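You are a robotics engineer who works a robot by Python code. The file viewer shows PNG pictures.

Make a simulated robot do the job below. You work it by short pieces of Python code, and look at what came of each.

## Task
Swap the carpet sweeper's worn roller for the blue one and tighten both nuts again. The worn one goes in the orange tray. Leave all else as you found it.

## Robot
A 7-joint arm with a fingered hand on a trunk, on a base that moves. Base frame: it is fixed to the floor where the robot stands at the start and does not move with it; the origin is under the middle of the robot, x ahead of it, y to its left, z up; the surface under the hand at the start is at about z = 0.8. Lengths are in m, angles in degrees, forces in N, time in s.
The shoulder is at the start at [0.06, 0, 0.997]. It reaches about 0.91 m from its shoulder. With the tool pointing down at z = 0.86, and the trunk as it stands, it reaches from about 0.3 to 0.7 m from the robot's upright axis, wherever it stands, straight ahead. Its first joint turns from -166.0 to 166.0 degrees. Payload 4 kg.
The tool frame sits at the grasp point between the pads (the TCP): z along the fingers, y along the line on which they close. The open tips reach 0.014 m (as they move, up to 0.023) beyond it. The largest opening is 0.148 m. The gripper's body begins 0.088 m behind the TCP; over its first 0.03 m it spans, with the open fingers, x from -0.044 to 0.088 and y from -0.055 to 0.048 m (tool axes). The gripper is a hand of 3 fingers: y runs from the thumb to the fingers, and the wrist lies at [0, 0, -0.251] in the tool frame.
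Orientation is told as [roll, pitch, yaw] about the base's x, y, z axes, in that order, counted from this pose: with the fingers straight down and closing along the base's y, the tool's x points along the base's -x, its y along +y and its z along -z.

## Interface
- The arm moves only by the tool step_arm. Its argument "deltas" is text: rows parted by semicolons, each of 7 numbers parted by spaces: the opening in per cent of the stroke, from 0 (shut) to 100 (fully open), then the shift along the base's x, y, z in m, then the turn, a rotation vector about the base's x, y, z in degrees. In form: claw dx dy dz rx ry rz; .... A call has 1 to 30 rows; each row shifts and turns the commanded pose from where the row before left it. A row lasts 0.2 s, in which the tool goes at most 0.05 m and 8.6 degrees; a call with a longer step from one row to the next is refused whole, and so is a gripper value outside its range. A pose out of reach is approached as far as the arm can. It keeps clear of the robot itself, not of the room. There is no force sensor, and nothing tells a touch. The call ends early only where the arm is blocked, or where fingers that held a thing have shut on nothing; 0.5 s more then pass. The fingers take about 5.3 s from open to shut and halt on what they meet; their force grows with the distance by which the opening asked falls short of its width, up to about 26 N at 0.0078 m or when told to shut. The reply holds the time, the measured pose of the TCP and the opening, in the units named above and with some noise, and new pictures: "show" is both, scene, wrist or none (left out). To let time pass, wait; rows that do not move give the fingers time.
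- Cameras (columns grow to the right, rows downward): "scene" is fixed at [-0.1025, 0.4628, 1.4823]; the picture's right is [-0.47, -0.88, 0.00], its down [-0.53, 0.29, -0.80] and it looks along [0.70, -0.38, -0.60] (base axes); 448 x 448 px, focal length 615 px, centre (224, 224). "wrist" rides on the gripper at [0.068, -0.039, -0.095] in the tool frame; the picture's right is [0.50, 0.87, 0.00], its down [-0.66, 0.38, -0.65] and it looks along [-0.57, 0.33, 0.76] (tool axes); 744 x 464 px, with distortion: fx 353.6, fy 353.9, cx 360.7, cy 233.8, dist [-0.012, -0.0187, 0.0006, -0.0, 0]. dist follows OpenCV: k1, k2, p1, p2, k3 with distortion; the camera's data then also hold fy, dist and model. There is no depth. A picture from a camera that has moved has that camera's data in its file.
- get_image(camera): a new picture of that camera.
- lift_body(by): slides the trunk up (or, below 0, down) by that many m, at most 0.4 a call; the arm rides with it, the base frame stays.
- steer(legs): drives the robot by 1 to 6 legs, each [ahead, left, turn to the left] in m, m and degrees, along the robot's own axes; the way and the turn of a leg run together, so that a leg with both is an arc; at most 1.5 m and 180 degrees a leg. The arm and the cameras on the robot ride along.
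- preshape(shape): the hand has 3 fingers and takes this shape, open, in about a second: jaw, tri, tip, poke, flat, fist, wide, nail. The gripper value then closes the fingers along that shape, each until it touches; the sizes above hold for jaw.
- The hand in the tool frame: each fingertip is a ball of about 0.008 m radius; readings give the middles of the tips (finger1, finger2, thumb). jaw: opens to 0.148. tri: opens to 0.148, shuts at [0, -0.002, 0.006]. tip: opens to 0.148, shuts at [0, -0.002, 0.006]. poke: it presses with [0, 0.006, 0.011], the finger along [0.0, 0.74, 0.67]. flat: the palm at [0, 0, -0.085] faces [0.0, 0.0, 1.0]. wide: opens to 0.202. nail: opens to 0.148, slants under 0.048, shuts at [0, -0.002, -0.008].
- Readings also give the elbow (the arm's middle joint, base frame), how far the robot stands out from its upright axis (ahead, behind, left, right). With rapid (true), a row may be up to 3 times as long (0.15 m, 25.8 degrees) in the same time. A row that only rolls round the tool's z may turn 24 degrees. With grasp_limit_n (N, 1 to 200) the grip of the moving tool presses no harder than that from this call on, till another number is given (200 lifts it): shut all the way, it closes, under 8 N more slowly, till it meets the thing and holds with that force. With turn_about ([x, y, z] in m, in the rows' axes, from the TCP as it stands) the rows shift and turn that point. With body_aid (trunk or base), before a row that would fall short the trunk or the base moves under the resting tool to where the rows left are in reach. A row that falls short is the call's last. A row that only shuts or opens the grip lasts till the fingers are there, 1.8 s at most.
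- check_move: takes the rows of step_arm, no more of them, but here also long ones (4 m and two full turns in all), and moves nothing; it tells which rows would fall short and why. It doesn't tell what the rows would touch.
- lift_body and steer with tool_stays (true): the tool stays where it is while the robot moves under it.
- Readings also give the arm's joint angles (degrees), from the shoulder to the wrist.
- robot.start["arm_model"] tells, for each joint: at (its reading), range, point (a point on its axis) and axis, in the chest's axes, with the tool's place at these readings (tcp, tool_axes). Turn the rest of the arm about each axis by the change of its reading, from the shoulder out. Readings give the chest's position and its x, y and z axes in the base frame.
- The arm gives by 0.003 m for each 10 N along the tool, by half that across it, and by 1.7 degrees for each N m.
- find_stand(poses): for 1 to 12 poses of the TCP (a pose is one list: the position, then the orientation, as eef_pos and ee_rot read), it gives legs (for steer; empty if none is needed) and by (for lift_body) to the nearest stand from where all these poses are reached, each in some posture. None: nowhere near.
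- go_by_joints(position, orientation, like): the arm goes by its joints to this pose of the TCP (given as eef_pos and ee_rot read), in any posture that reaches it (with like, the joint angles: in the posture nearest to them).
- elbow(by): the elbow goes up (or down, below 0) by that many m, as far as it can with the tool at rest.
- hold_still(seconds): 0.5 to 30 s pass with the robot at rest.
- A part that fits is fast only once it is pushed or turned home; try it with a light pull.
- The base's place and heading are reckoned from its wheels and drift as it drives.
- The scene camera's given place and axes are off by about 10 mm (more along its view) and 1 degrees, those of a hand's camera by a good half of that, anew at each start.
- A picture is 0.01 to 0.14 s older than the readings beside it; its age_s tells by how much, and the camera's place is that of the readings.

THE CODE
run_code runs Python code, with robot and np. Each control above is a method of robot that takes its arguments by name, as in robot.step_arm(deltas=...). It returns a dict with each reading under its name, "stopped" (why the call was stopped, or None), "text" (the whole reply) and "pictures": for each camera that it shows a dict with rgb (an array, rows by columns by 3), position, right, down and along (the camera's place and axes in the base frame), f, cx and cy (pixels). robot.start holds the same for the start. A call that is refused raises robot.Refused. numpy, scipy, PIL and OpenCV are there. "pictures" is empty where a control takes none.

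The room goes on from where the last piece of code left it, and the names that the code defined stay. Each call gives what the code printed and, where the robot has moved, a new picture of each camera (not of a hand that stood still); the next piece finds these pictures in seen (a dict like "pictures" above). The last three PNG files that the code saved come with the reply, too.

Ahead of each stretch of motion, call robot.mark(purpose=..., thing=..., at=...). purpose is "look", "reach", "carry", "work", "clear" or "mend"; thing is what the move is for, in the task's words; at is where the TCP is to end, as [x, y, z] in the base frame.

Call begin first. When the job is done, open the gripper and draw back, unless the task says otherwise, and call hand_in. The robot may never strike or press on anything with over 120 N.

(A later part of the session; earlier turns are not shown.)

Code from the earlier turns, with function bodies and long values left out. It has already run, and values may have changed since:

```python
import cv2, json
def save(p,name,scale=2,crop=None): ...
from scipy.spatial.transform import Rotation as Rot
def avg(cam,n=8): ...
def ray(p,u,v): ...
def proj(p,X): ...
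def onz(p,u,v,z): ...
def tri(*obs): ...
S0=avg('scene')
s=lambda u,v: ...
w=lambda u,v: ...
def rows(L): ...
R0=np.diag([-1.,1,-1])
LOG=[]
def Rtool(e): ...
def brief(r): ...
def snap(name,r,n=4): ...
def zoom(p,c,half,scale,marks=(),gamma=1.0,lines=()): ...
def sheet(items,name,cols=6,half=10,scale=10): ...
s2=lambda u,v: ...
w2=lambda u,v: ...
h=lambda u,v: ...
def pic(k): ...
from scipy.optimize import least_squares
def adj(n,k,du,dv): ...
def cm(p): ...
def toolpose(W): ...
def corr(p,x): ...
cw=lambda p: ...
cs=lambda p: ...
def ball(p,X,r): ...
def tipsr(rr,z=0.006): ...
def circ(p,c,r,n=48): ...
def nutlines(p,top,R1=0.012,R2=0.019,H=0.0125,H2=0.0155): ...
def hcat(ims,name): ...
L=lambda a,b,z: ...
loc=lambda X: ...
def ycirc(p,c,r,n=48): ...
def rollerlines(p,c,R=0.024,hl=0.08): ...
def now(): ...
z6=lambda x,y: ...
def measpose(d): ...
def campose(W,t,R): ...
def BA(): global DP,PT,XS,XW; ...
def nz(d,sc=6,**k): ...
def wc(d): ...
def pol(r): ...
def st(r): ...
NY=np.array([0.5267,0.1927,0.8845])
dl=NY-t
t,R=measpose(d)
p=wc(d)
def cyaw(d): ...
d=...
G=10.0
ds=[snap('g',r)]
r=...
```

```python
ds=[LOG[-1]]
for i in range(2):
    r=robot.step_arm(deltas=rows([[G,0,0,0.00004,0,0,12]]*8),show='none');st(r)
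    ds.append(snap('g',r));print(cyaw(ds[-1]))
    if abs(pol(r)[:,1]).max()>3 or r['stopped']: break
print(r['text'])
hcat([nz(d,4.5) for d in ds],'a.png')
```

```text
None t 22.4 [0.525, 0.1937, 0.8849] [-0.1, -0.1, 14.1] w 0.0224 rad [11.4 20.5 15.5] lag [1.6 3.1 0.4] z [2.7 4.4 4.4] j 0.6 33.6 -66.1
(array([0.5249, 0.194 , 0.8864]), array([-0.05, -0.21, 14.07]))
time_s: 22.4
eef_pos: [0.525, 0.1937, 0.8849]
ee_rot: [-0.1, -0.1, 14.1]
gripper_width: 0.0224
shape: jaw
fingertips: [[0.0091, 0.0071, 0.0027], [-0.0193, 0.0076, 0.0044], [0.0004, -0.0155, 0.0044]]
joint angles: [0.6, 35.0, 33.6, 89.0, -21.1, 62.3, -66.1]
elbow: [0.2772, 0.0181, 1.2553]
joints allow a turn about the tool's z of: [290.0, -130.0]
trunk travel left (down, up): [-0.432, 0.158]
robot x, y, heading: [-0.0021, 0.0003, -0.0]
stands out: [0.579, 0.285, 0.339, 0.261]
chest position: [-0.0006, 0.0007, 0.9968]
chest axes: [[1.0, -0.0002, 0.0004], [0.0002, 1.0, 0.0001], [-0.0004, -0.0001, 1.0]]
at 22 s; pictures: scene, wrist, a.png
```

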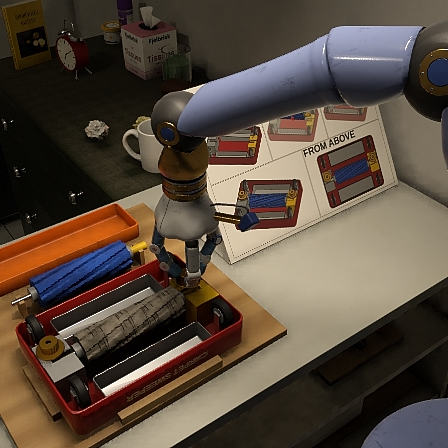

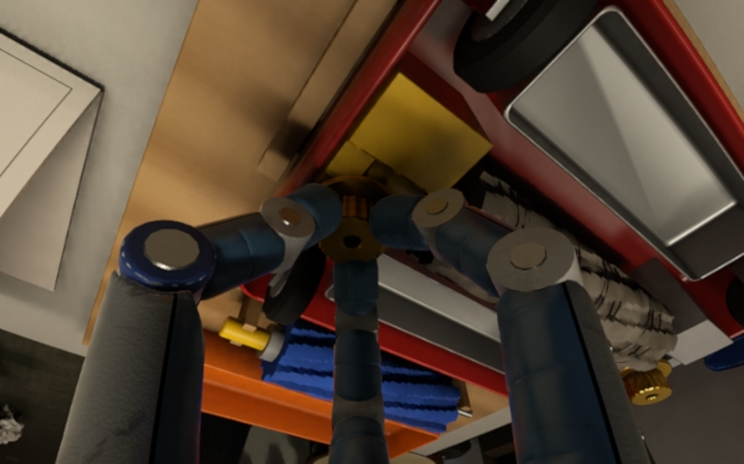

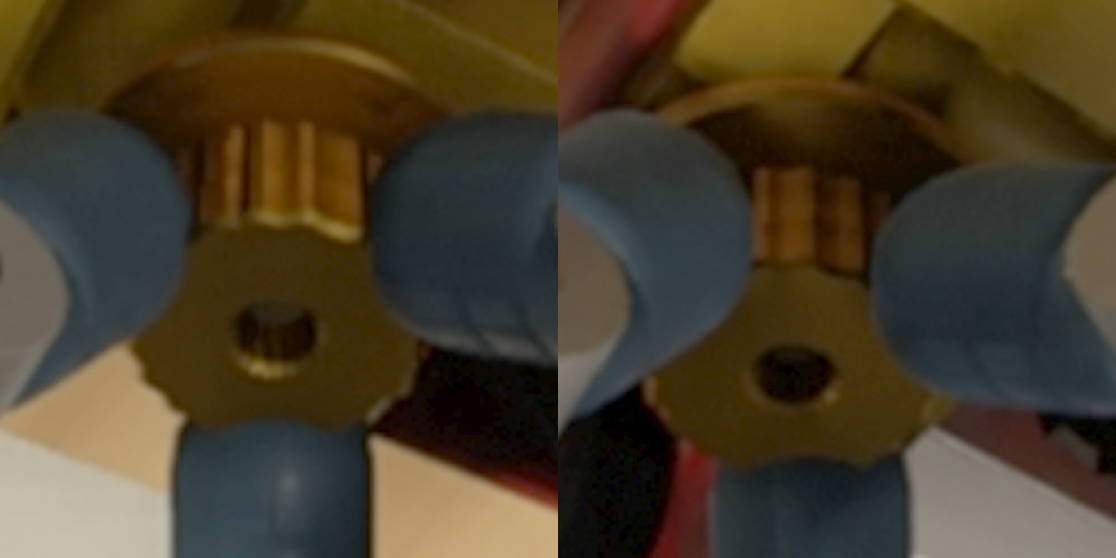

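```python
r=robot.step_arm(deltas=rows([[22,0,0,0,0,0,0]]),show='none');st(r)
d=snap('open',r);print(cyaw(d))
FE=[((54.6,343),0.875),((90,368),0.865),((61,384),0.866),((83,414),0.862),((100,381),0.855),((203,327),0.855),((249,322),0.862),((25,329),0.862),((59,321),0.855),((157,277),0.855),((293,336),0.811),((126,420),0.825),((226,363),0.825),((58,419),0.82),((31,369),0.822),((85,394),0.875),((42,329),0.875),((231,317),0.875)]
def gray(p):
    g=np.log(cv2.GaussianBlur(p['rgb'].astype(np.float32).mean(2),(0,0),0.8)+8);return g-cv2.GaussianBlur(g,(0,0),4)
g0=gray(S0)
BP=np.array([0.01,0.007,0.02])
NY0=PT['nutY'].copy()
def bmove(X,b=None):
    b=BP if b is None else b
    c,s_=np.cos(b[2]),np.sin(b[2]);v=np.array(X)-NY0
    return NY0+np.array([c*v[0]-s_*v[1]+b[0],s_*v[0]+c*v[1]+b[1],v[2]])
def board(S,verbose=True):
    global BP
    g=gray(S);q=cs(S0);M=[]
    for c,z in FE:
        X=onz(q,*c,z);c1=proj(q,bmove(X))[0]
        T=cv2.resize(cv2.getRectSubPix(g0,(15,15),c),None,fx=8,fy=8,interpolation=cv2.INTER_CUBIC)
        I=cv2.resize(cv2.getRectSubPix(g,(27,27),tuple(c1)),None,fx=8,fy=8,interpolation=cv2.INTER_CUBIC)
        _,mv,_,ml=cv2.minMaxLoc(cv2.matchTemplate(I,T,cv2.TM_CCOEFF_NORMED))
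        if mv>0.85: M.append((X,c1+np.array(ml)/8-6))
    o=least_squares(lambda b:np.concatenate([proj(q,bmove(X,b))[0]-c for X,c in M]),BP,loss='cauchy',f_scale=0.3)
    BP=o.x
    if verbose: print('board',len(M),BP[:2].round(4),np.degrees(BP[2]).round(2),'res',np.median(abs(o.fun)).round(2),abs(o.fun).max().round(2),'nutY',bmove(NY0).round(4))
    return BP
board(LOG[8]['S']);board(d['S'])
p=wc(d);X=bmove(NY0)
hcat([nz(d,6,lines=nutlines(p,X,R1=0.0117,R2=0.0185,H=0.012,H2=0.015))],'a.png')
```

```text
None t 23.7 [0.5262, 0.1935, 0.8841] [-0.2, -0.1, 13.9] w 0.0303 rad [16.  22.6 21.1] lag [1.9 2.1 0. ] z [3.2 5.5 4.7] j 0.4 33.4 -65.9
(array([0.528 , 0.1949, 0.8858]), array([-0.24, -0.07, 13.8 ]))
board 17 [0.0095 0.008 ] 1.17 res 0.15 0.97 nutY [0.5261 0.1936 0.8822]
board 18 [0.0126 0.008 ] 1.53 res 0.2 1.0 nutY [0.5292 0.1936 0.8822]
at 24 s; pictures: scene, wrist, a.png
```

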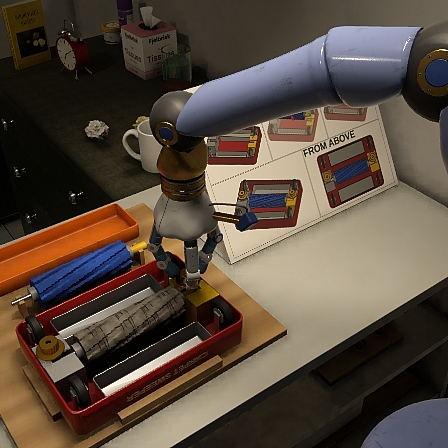

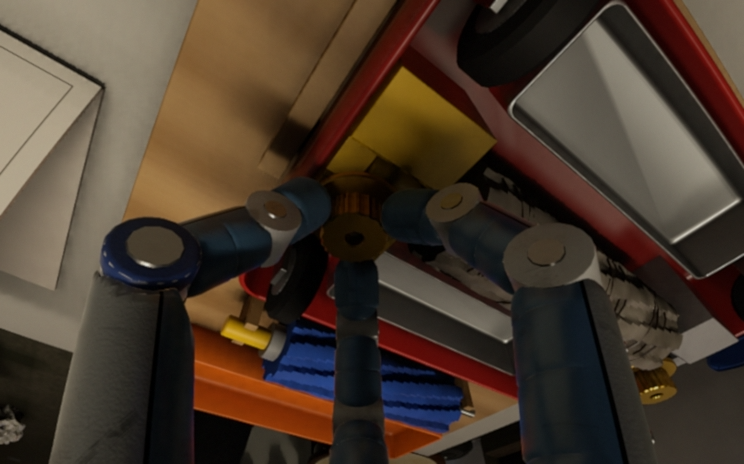

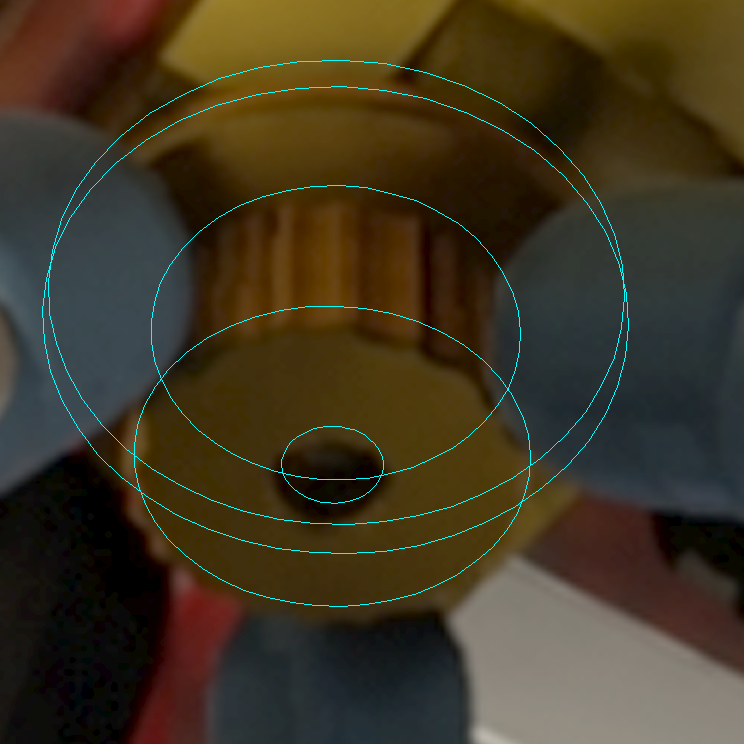

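```python
robot.mark(purpose='mend',thing='nut on the yellow block',at=[0.53,0.194,0.885])
r=robot.step_arm(deltas=rows([[22,0.0014,0,0.004,0,0,0],[25,0.0014,0,0.004,0,0,0]]),show='none');st(r)
d=snap('open',r);print(cyaw(d));board(d['S'])
```

```text
None t 24.5 [0.5298, 0.1936, 0.8928] [-0.2, 0.0, 13.9] w 0.0369 rad [25.9 25.5 26.7] lag [ 0.9  0.5 -0.8] z [5.7 6.2 5.8] j 0.5 33.6 -66.4
(array([0.5297, 0.1939, 0.8925]), array([-0.15, -0.05, 13.93]))
board 18 [0.0127 0.008 ] 1.55 res 0.16 1.03 nutY [0.5293 0.1937 0.8822]
at 24 s; pictures: scene, wrist
```

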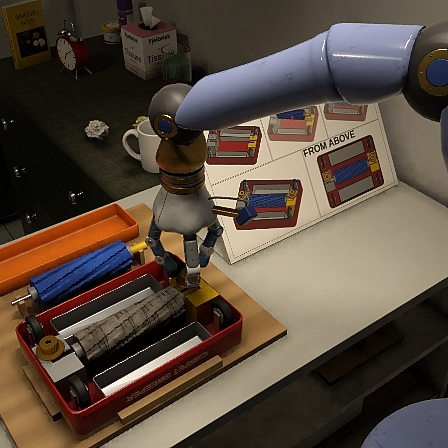

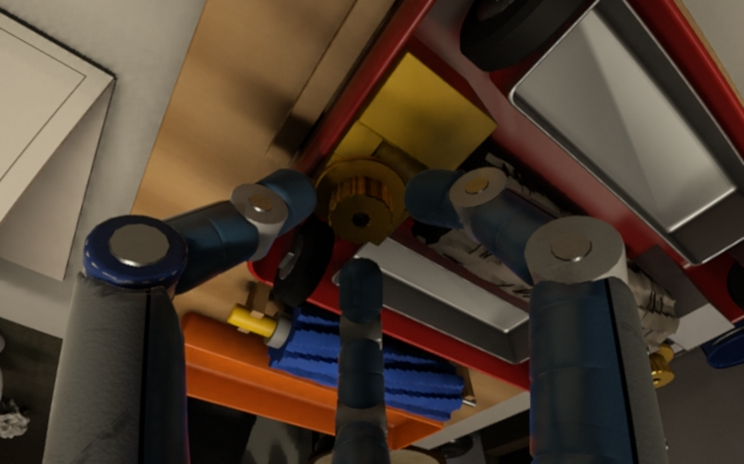

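```python
dA=LOG[-1]
robot.mark(purpose='reach',thing='nut on the yellow block',at=[0.5296,0.1938,0.885])
r=robot.step_arm(deltas=rows([[22,0,0,0,0,0,a] for a in [-12]+[-24]*9+[-12]]),show='none');st(r)
dB=snap('wound',r);print(cyaw(dB));board(dB['S'])
X=bmove(NY0)
hcat([nz(d,6,lines=nutlines(wc(d),X,R1=0.0117,R2=0.0185,H=0.012,H2=0.015)) for d in (dA,dB)],'a.png')
```

```text
None t 27.0 [0.5299, 0.1938, 0.8923] [-0.1, 0.0, 133.8] w 0.0331 rad [23.8 23.2 23.1] lag [ 0.1 -0.8  0.5] z [6.2 5.6 6.4] j -34.8 -17.9 150.6
(array([0.529 , 0.194 , 0.8941]), array([-1.1000e-01, -1.5000e-01,  1.3377e+02]))
board 18 [0.0126 0.008 ] 1.52 res 0.15 0.97 nutY [0.5292 0.1936 0.8822]
at 27 s; pictures: scene, wrist, a.png
```

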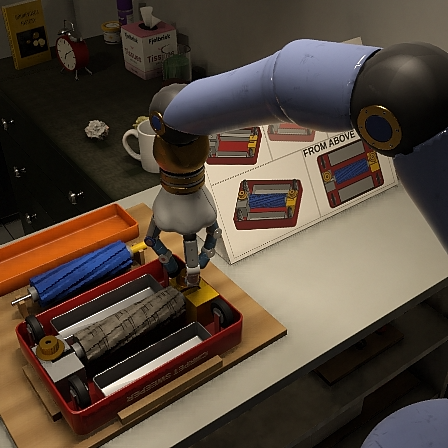

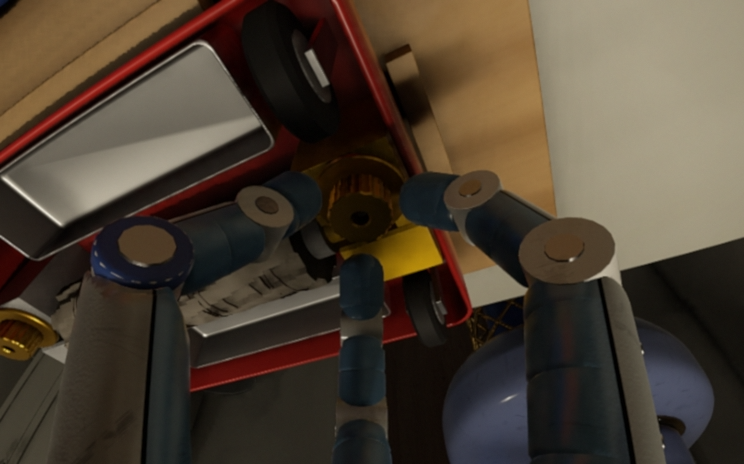

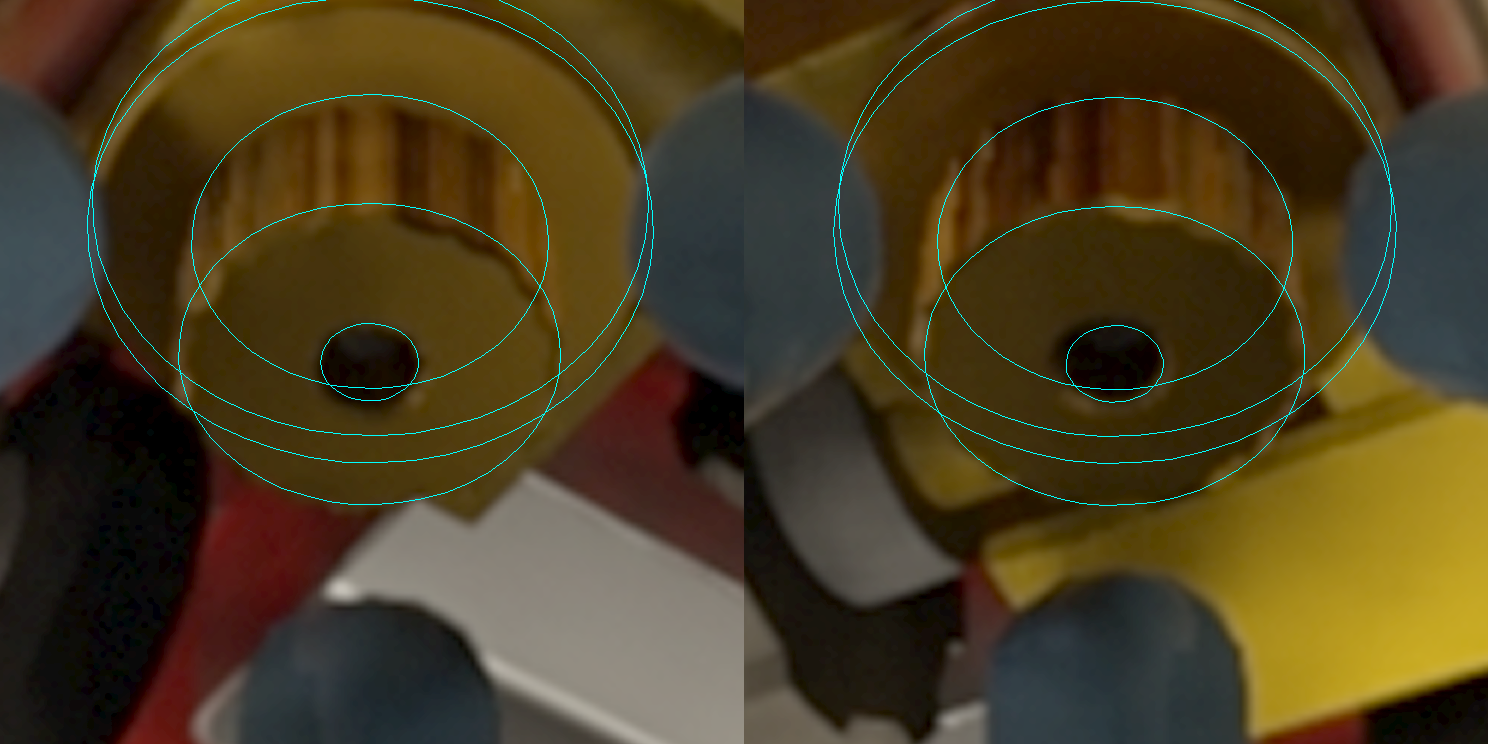

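```python
r=robot.step_arm(deltas=rows([[22,0,0.0002,-0.004,0,0,-6],[22,0,0,-0.0035,0,0,-6]]),show='none');st(r)
robot.mark(purpose='work',thing='nut on the yellow block',at=[0.5296,0.194,0.887])
r=robot.step_arm(deltas=rows([[G,0,0,0,0,0,0]]),show='none',grasp_limit_n=7);st(r)
ds=[snap('g',r)]
def uneven(r): 
    P_=pol(r);return abs(P_[:,1]).max()>3 or np.ptp(P_[:,0])>5
for i in range(2):
    r=robot.step_arm(deltas=rows([[G,0,0,0.00006,0,0,12]]*6),show='none');st(r)
    ds.append(snap('g',r));print(cyaw(ds[-1]))
    if uneven(r) or r['stopped']: break
hcat([nz(d,4.5) for d in ds],'a.png');board(ds[-1]['S'])
```

```text
None t 27.9 [0.5294, 0.1944, 0.8863] [-0.1, -0.1, 121.9] w 0.0331 rad [23.8 23.2 23.1] lag [ 0.1 -0.8  0.5] z [6.2 5.6 6.4] j -36.6 -20.5 161.3
None t 28.9 [0.53, 0.1942, 0.8856] [0.0, -0.1, 121.8] w 0.023 rad [18.2 17.7 17.8] lag [ 0.6 -0.7 -0.5] z [5.  4.9 5. ] j -36.6 -20.4 161.2
None t 30.5 [0.5301, 0.1941, 0.886] [0.2, 0.0, -165.9] w 0.0224 rad [18.2 17.7 17.3] lag [ 0.6 -0.7 -0.8] z [5.  4.9 6. ] j -24.8 -3.3 96.9
(array([0.5298, 0.1937, 0.8849]), array([ 2.1000e-01, -7.0000e-02, -1.6591e+02]))
None t 32.0 [0.531, 0.193, 0.8864] [0.1, -0.1, -93.9] w 0.0205 rad [17.  17.7 17.3] lag [ 0.6 -0.7 -0.8] z [5.5 4.9 6. ] j -14.2 11.6 31.4
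(array([0.5303, 0.1933, 0.8861]), array([ 8.000e-02, -1.700e-01, -9.384e+01]))
board 18 [0.0126 0.008 ] 1.53 res 0.16 1.01 nutY [0.5292 0.1937 0.8822]
at 32 s; pictures: scene, wrist, a.png
```

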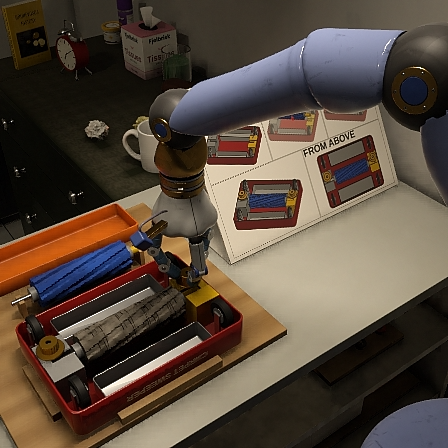

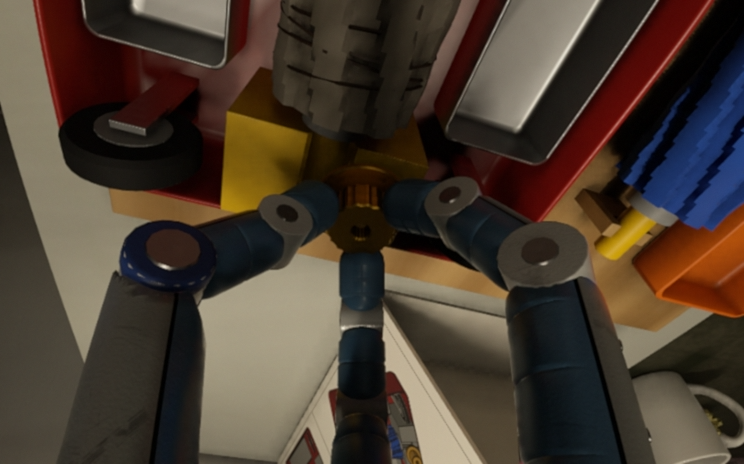

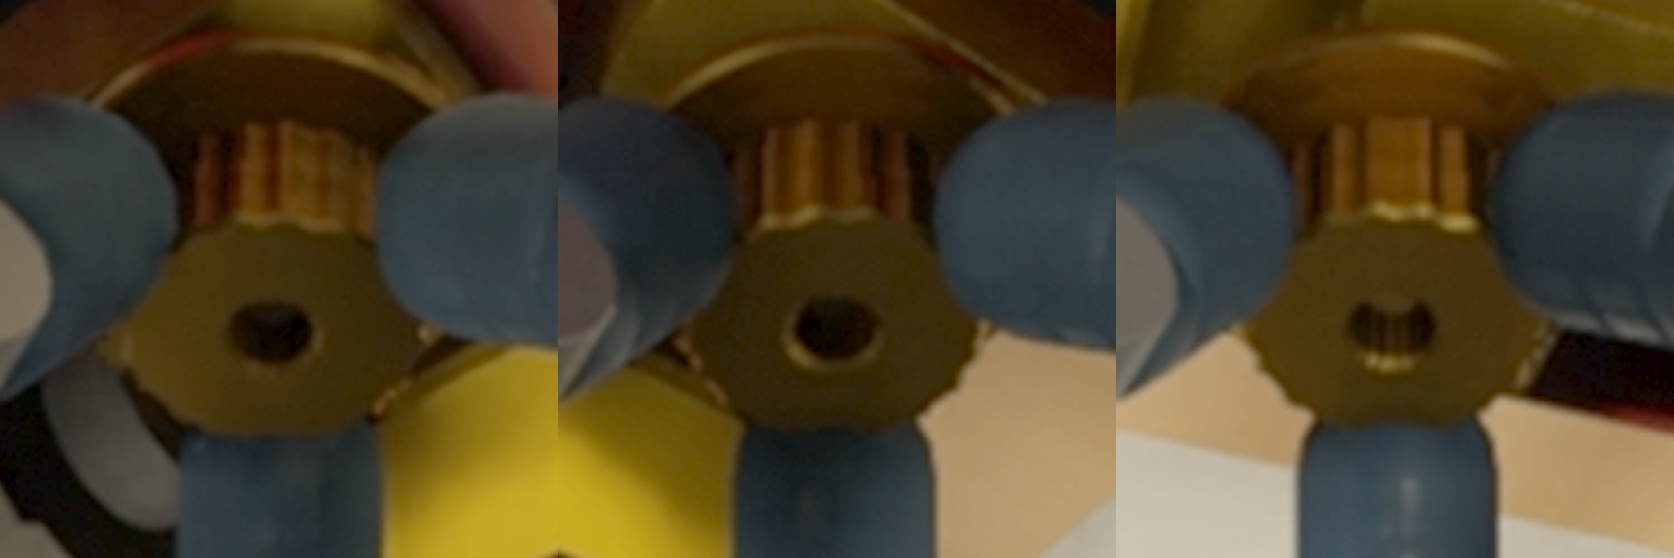

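```python
ds=[LOG[-1]]
r=robot.step_arm(deltas=rows([[G,0,0,0.00005,0,0,10]]),show='none');st(r)
ds.append(snap('g',r))
hcat([nz(d,6) for d in ds],'a.png')
```

```text
None t 32.7 [0.5311, 0.1932, 0.8865] [0.0, -0.1, -83.7] w 0.0205 rad [17.  17.7 17.3] lag [ 0.6 -0.7 -0.8] z [5.5 4.9 6. ] j -12.8 13.7 22.3
at 33 s; pictures: scene, wrist, a.png
```

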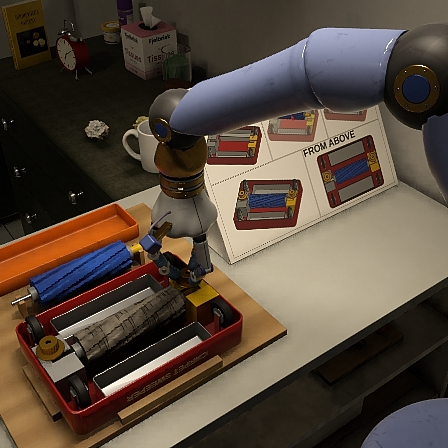

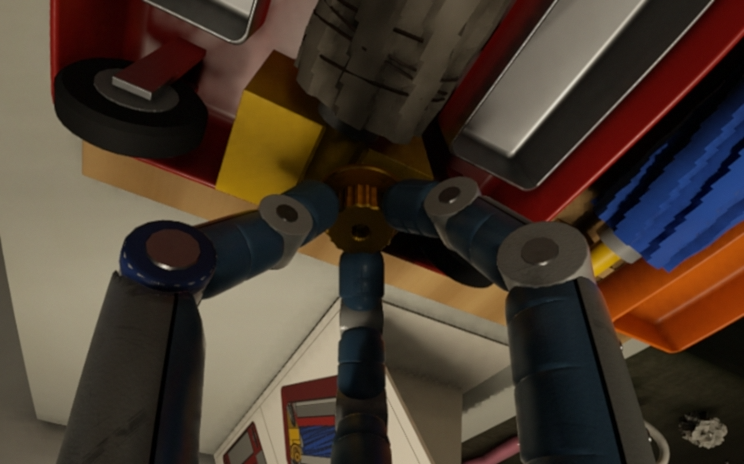

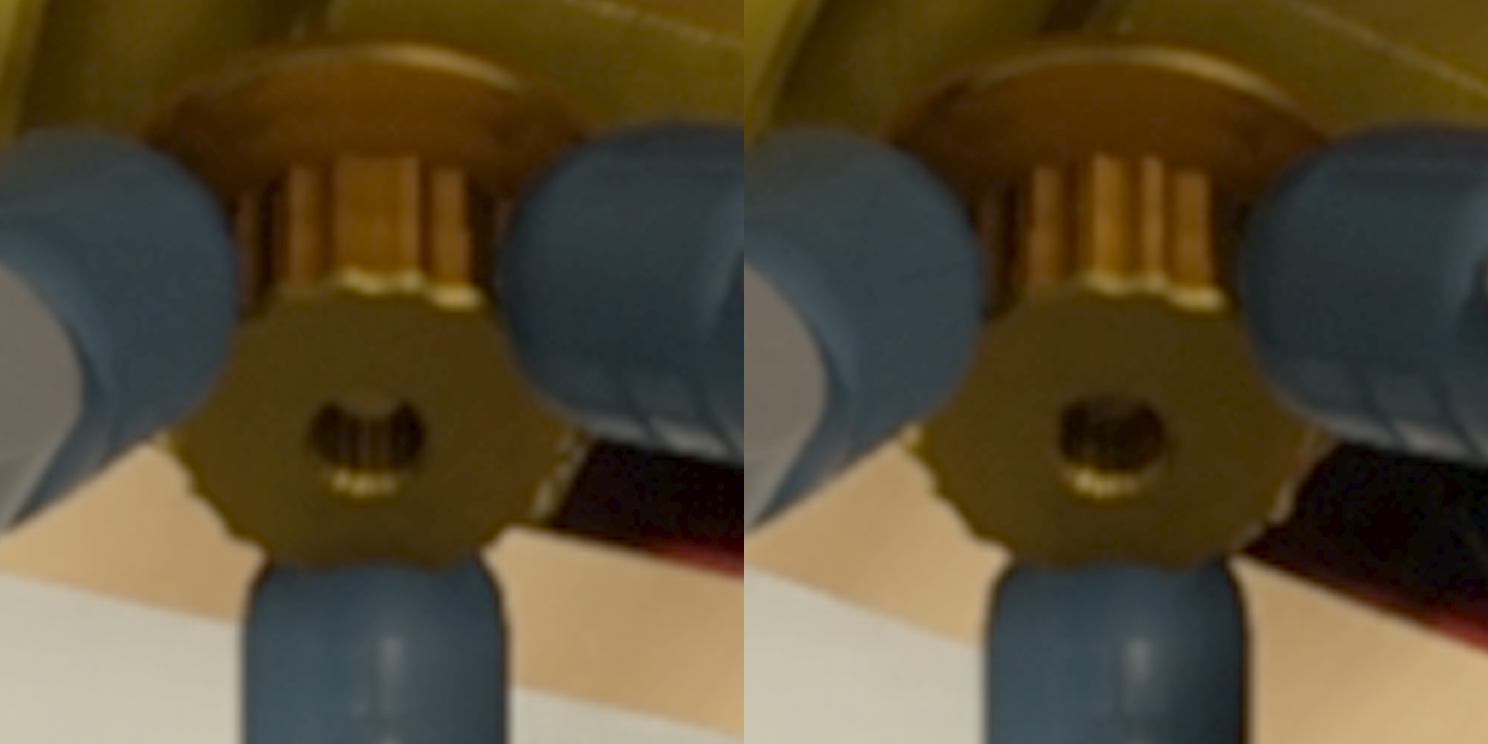

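```python
ds=[LOG[-1]]
for i in range(2):
    r=robot.step_arm(deltas=rows([[G,-0.00004,0.00002,0.0001,0,0,16.5]]*6),show='none');st(r)
    ds.append(snap('g',r));print(cyaw(ds[-1]))
    if uneven(r) or r['stopped']: break
hcat([nz(d,4.5) for d in ds],'a.png');board(ds[-1]['S'])
hcat([zoom(d['S'],(192,284),30,12,gamma=0.6) for d in (LOG[9],ds[-1])],'b.png')
```

```text
None t 34.4 [0.5309, 0.1931, 0.8868] [0.1, 0.0, 15.2] w 0.0202 rad [17.  17.7 17.3] lag [ 0.6 -0.2 -0.8] z [5.5 6.5 6. ] j 2.2 36.1 -66.5
(array([0.5313, 0.1939, 0.8869]), array([ 0.09, -0.05, 15.23]))
None t 36.0 [0.5301, 0.1946, 0.8865] [-0.1, -0.2, 114.1] w 0.0214 rad [17.4 18.1 17.9] lag [0.6 0.3 0.4] z [5.1 5.6 5.2] j 13.6 56.3 -155.1
(array([0.5298, 0.1954, 0.8885]), array([ -0.2 ,  -0.2 , 114.08]))
board 18 [0.0125 0.0079] 1.49 res 0.18 0.93 nutY [0.5291 0.1936 0.8822]
at 36 s; pictures: scene, wrist, a.png, b.png
```

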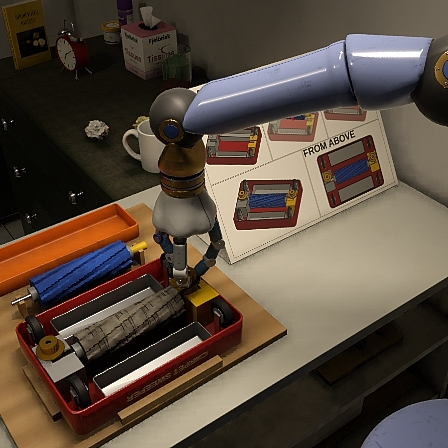

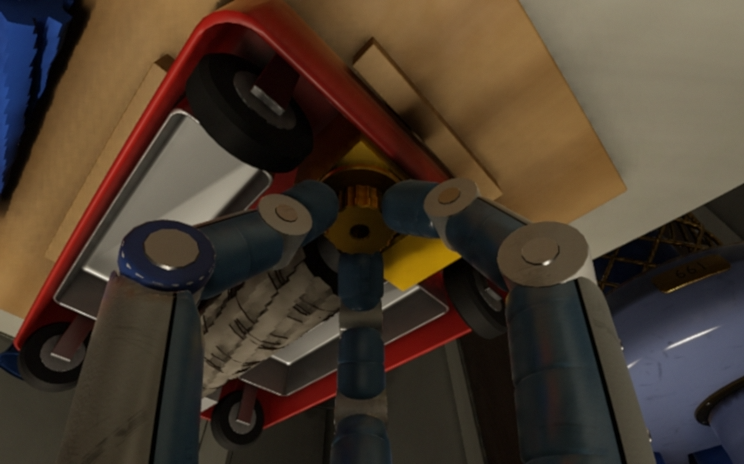

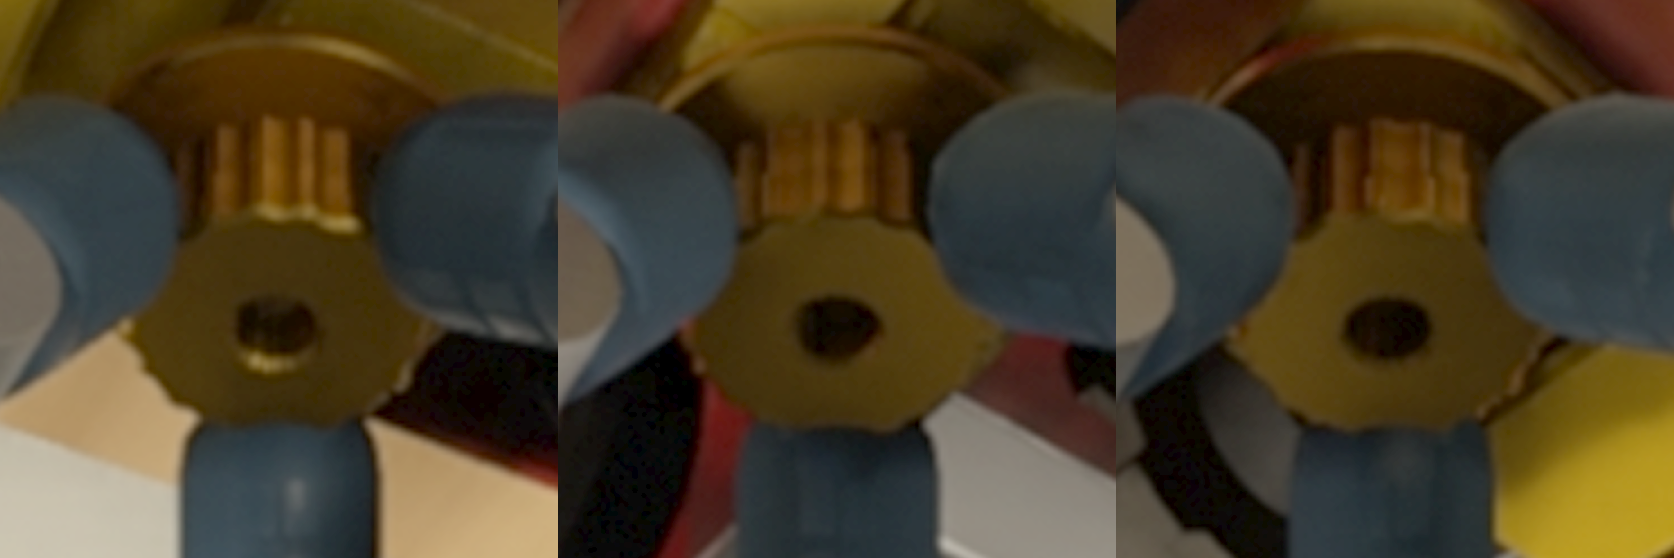

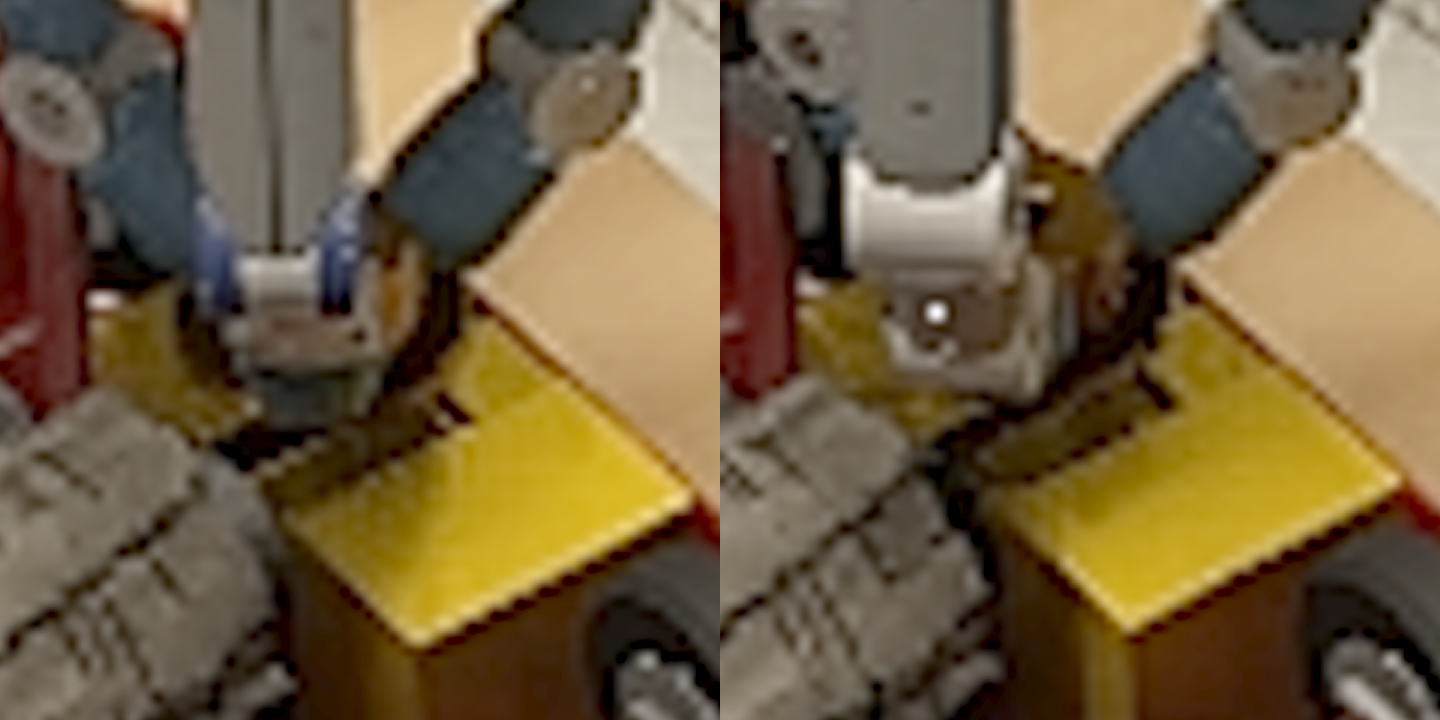

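```python
zoom(ds[-1]['S'],(290,170),(115,100),6).save('b.png')
ds=[LOG[-1]]
r=robot.step_arm(deltas=rows([[G,0,0,0.002,0,0,6]]),show='none');st(r)
ds.append(snap('g',r));print(cyaw(ds[-1]))
hcat([nz(d,6) for d in ds],'a.png')
```

```text
None t 36.5 [0.5299, 0.1935, 0.8886] [0.0, -0.3, 120.0] w 0.0215 rad [17.4 18.1 17.9] lag [0.6 0.3 0.4] z [5.1 5.6 5.2] j 14.1 57.5 -160.5
(array([0.5304, 0.1952, 0.8882]), array([ 6.0000e-02, -1.9000e-01,  1.2002e+02]))
at 36 s; pictures: scene, wrist, b.png, a.png
```

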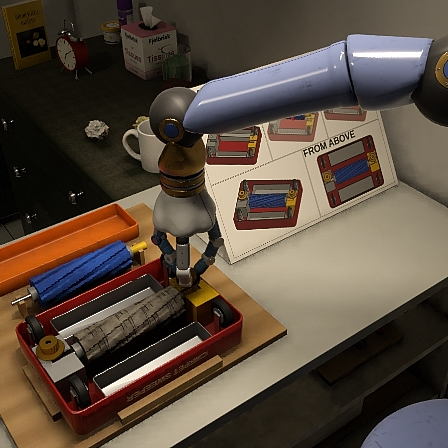

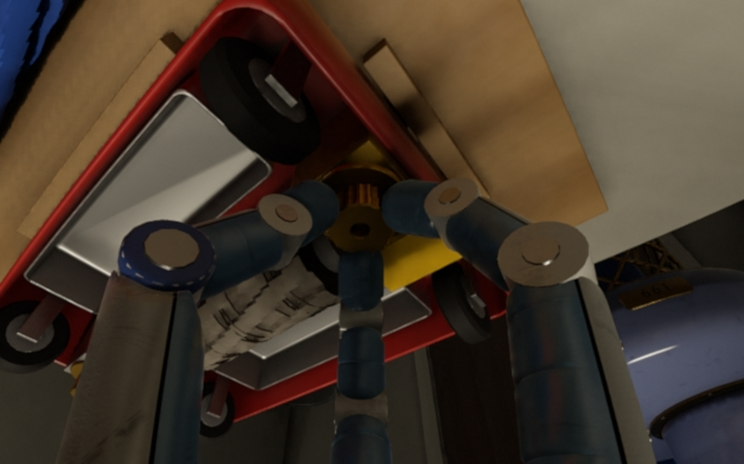

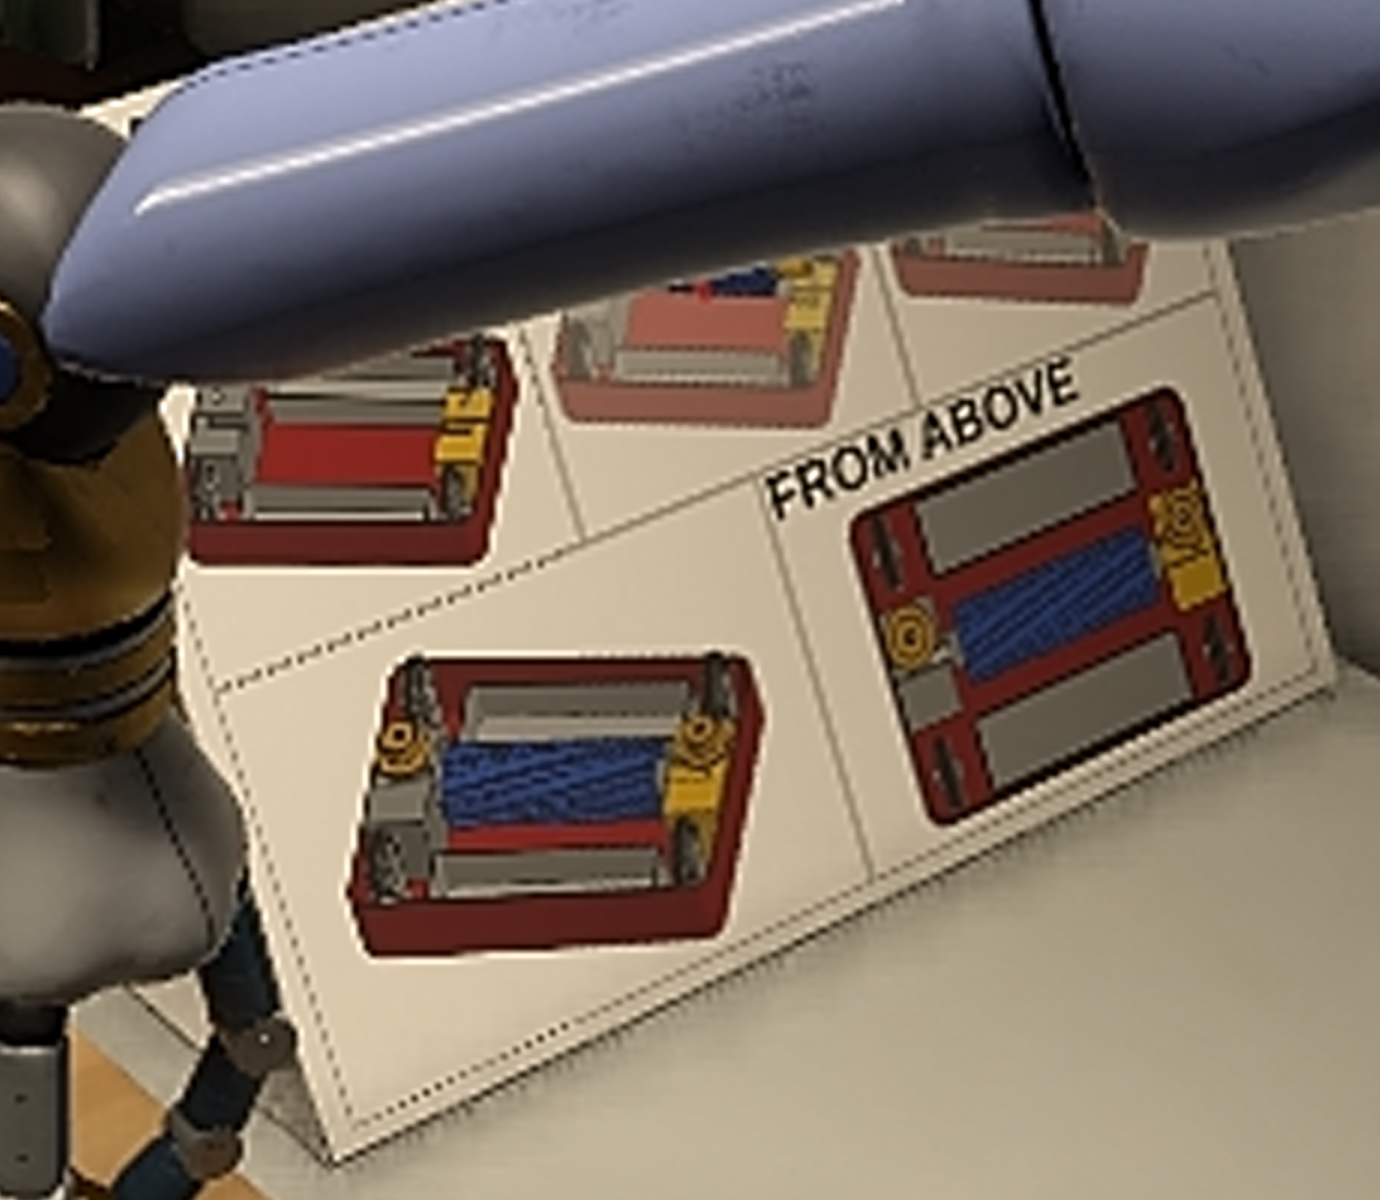

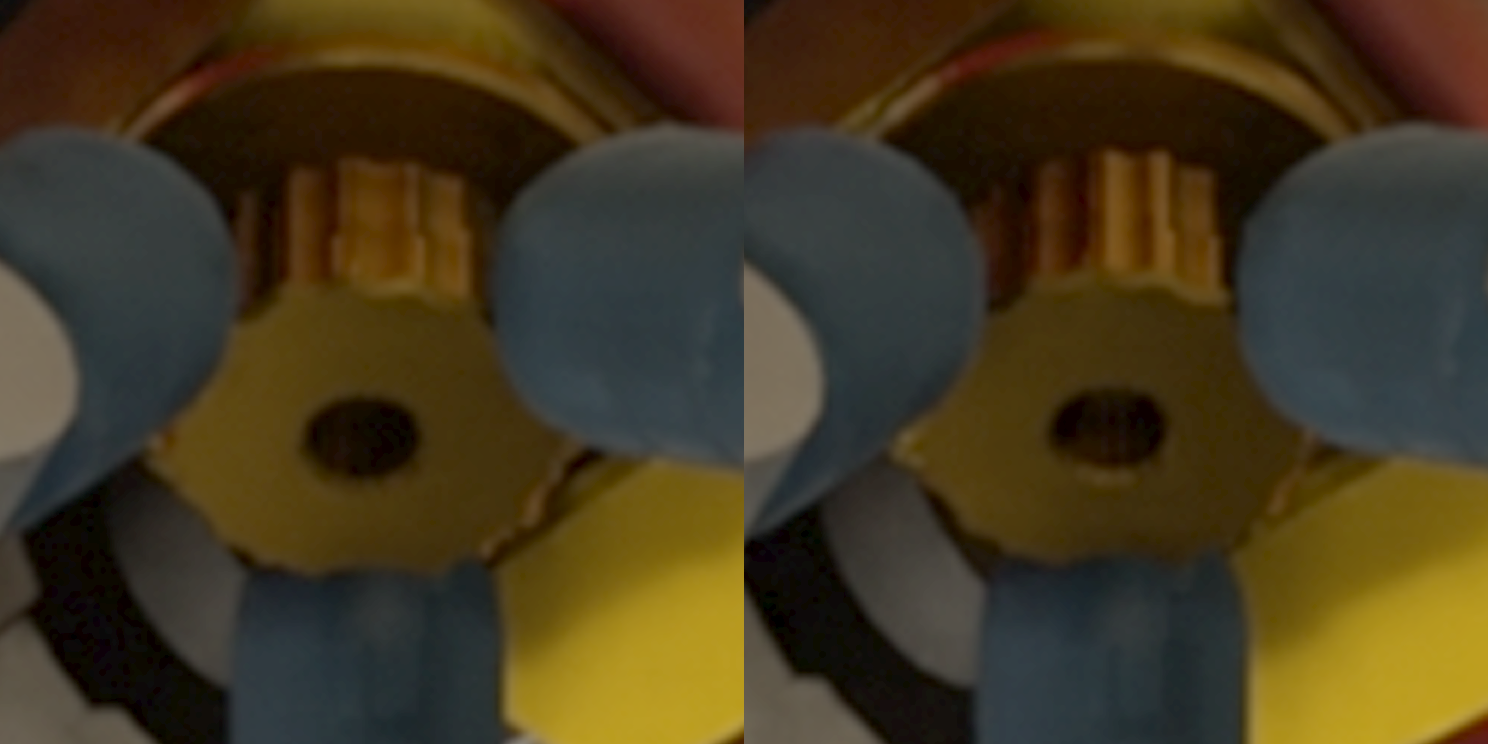

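```python
def hole(d,c=(361,231),verbose=False):
    # centre of the dark bore in the wrist picture
    im=np.array(zoom(d['W'],c,16,4)).astype(float).mean(2)
    im=cv2.GaussianBlur(im,(0,0),1)
    yy,xx=np.mgrid[-40:41,-52:53];e=np.sqrt((xx/40.)**2+(yy/28.)**2)
    T=np.clip((e-1)*10,-1,1).astype(np.float32)
    m=cv2.matchTemplate(np.minimum(im,np.median(im)).astype(np.float32),T,cv2.TM_CCOEFF_NORMED)
    _,mv,_,ml=cv2.minMaxLoc(m)
    return (c[0]-16+(ml[0]+52)/4,c[1]-16+(ml[1]+40)/4,round(mv,2))
print([hole(d) for d in LOG[-7:]])
r=robot.step_arm(deltas=rows([[25,0,0,0,0,0,0],[25,0,0,0.003,0,0,0]]),show='none');st(r)
if pol(r)[:,0].min()>23:
    r=robot.step_arm(deltas=rows([[22,0,0,0,0,0,a] for a in [-12]+[-24]*14]+[[22,-0.0002,0,-0.0027,0,0,-6],[22,-0.0002,0,-0.002,0,0,-4]]),show='none');st(r)
    d=snap('w',r);print(cyaw(d),hole(d));board(d['S'])
```

```text
[(359.0, 231.75, 0.96), (360.75, 230.75, 0.93), (360.5, 230.25, 0.79), (360.5, 230.0, 0.91), (360.5, 230.75, 0.96), (359.5, 231.0, 0.99), (360.0, 229.25, 0.96)]
None t 38.0 [0.5307, 0.1926, 0.893] [0.0, -0.2, 120.0] w 0.0376 rad [27.1 25.9 26. ] lag [-0.2 -0.6 -0.5] z [6.1 5.7 6.2] j 14.2 57.7 -160.7
None t 41.8 [0.5282, 0.1928, 0.8888] [0.1, 0.1, 121.6] w 0.0325 rad [24.4 23.6 23.3] lag [-0.2  0.1  0.4] z [5.9 5.7 6.1] j -35.4 -18.6 162.4
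(array([0.529 , 0.195 , 0.8899]), array([ 3.0000e-02, -8.0000e-02,  1.2152e+02])) (358.0, 225.25, 0.96)
board 18 [0.0127 0.008 ] 1.54 res 0.14 0.96 nutY [0.5293 0.1936 0.8822]
at 42 s; pictures: scene, wrist
```

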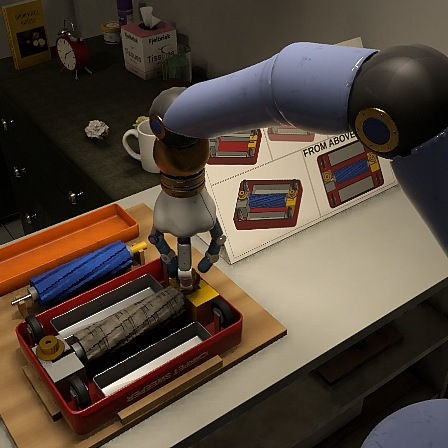

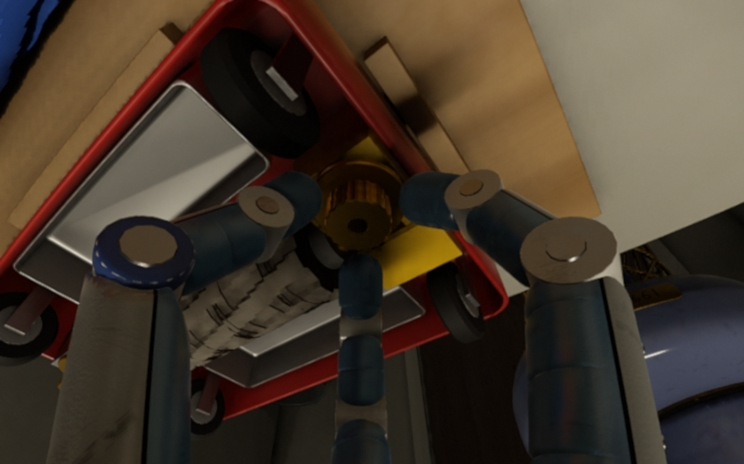

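```python
r=robot.step_arm(deltas=rows([[22,0.001,0,-0.002,0,0,0],[G,0,0,0,0,0,0]]),show='none');st(r)
ds=[snap('g',r)];print(cyaw(ds[-1]),hole(ds[-1]))
for i in range(3):
    r=robot.step_arm(deltas=rows([[G,0,0,0.00015,0,0,19.8]]*6),show='none');st(r)
    ds.append(snap('g',r));print(cyaw(ds[-1]),hole(ds[-1]))
    if uneven(r) or r['stopped']: break
hcat([nz(d,3.5) for d in ds],'a.png');board(ds[-1]['S'])
```

```text
None t 43.1 [0.5314, 0.1944, 0.8869] [0.0, -0.1, 121.9] w 0.0206 rad [17.6 17.7 17.4] lag [ 0.6 -0.2  0.3] z [4.6 6.  5.6] j -35.2 -18.5 162.1
(array([0.5301, 0.1944, 0.8867]), array([-2.0000e-02,  1.0000e-02,  1.2183e+02])) (359.75, 232.0, 0.98)
None t 44.8 [0.5317, 0.1947, 0.8871] [0.1, -0.1, -119.1] w 0.0221 rad [17.6 16.3 17.7] lag [0.6 0.6 0.1] z [4.6 5.8 5.8] j -18.2 6.1 54.3
(array([0.5304, 0.194 , 0.8864]), array([   0.13,   -0.12, -119.18])) (360.0, 231.5, 0.9)
None t 46.5 [0.5302, 0.1931, 0.8876] [-0.1, 0.1, -0.2] w 0.0215 rad [17.5 17.6 16.8] lag [0.2 0.3 0.2] z [5.8 5.6 4.9] j 0.2 33.1 -52.4
(array([0.5308, 0.1941, 0.888 ]), array([-0.07,  0.  , -0.17])) (360.75, 231.0, 0.87)
None t 48.2 [0.5302, 0.1931, 0.8879] [0.1, 0.2, 118.4] w 0.0219 rad [17.  17.2 16.8] lag [0.  0.4 0.2] z [5.2 6.  4.9] j 14.5 58.7 -157.8
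(array([0.5307, 0.195 , 0.8883]), array([4.0000e-02, 1.3000e-01, 1.1838e+02])) (360.5, 231.5, 0.96)
board 18 [0.0126 0.008 ] 1.53 res 0.15 1.09 nutY [0.5292 0.1936 0.8822]
at 48 s; pictures: scene, wrist, a.png
```

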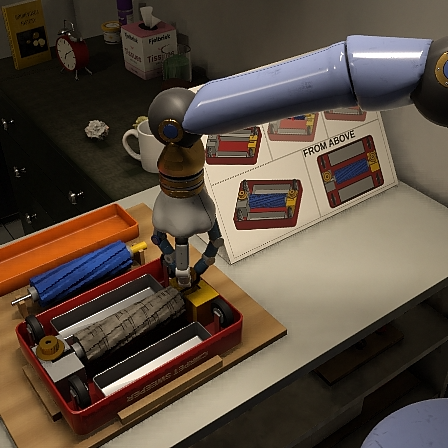

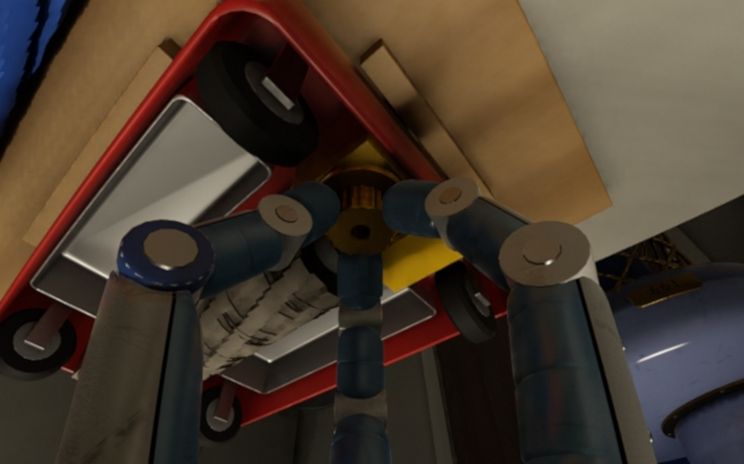

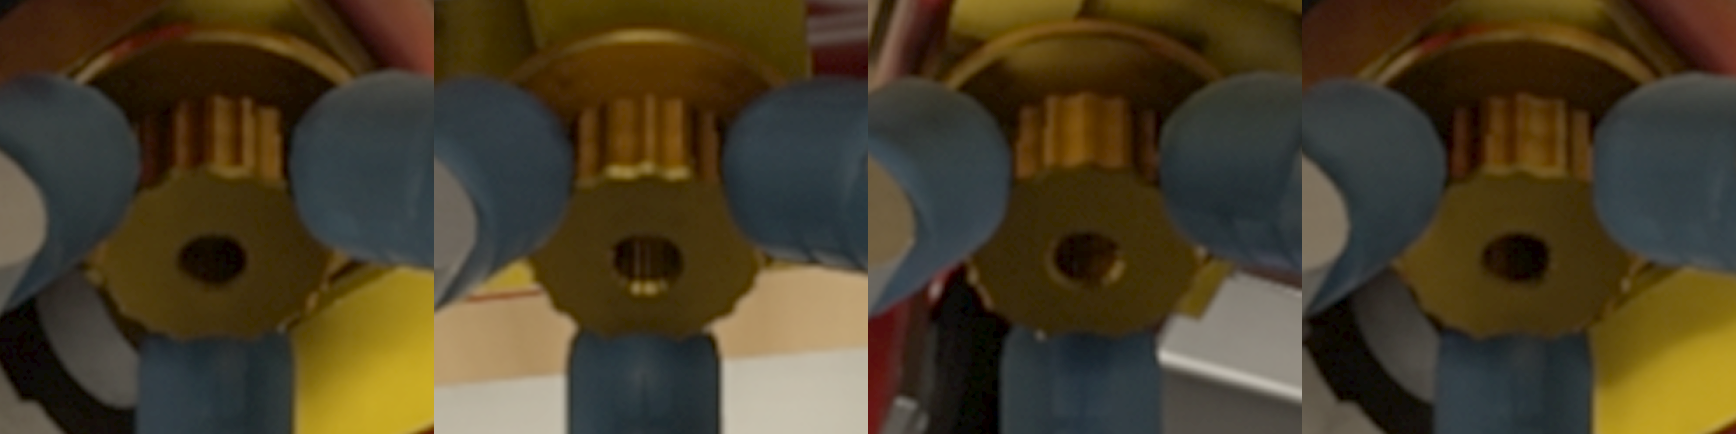

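```python
idx=[i for i,d in enumerate(LOG) if abs(d['r']['ee_rot'][2]-120)<7 and d['name'] in('g','gripY')]
print(idx)
items=[]
for i in idx:
    d=LOG[i];p=wc(d);b=np.zeros(3) if i==5 else BP
    for n in ['yin','yout','yout2']:
        items.append((f'{i} {n}',p,tuple(proj(p,bmove(PT[n],b))[0])))
    hc=hole(d)[:2];X=bmove(NY0,b)
    zs=np.linspace(0.878,0.892,141);pr=proj(p,[[X[0],X[1],z] for z in zs]);k=np.argmin(abs(pr[:,1]-hc[1]));print(i,hc,zs[k].round(4),(hc[0]-pr[k,0]).round(1))
sheet(items,'a.png',cols=6,half=12)
hcat([zoom(LOG[i]['S'],(192,280),20,10,gamma=0.5) for i in (5,idx[1],idx[-2],idx[-1])],'b.png')
```

```text
[5, 19, 24, 25, 27, 30]
5 (358.0, 233.75) 0.8825 -1.3
19 (359.0, 231.75) 0.8817 -3.5
24 (359.5, 231.0) 0.8839 -4.7
25 (360.0, 229.25) 0.8831 -2.9
27 (359.75, 232.0) 0.8824 -3.9
30 (360.5, 231.5) 0.8836 -2.1
at 48 s; pictures: a.png, b.png
```

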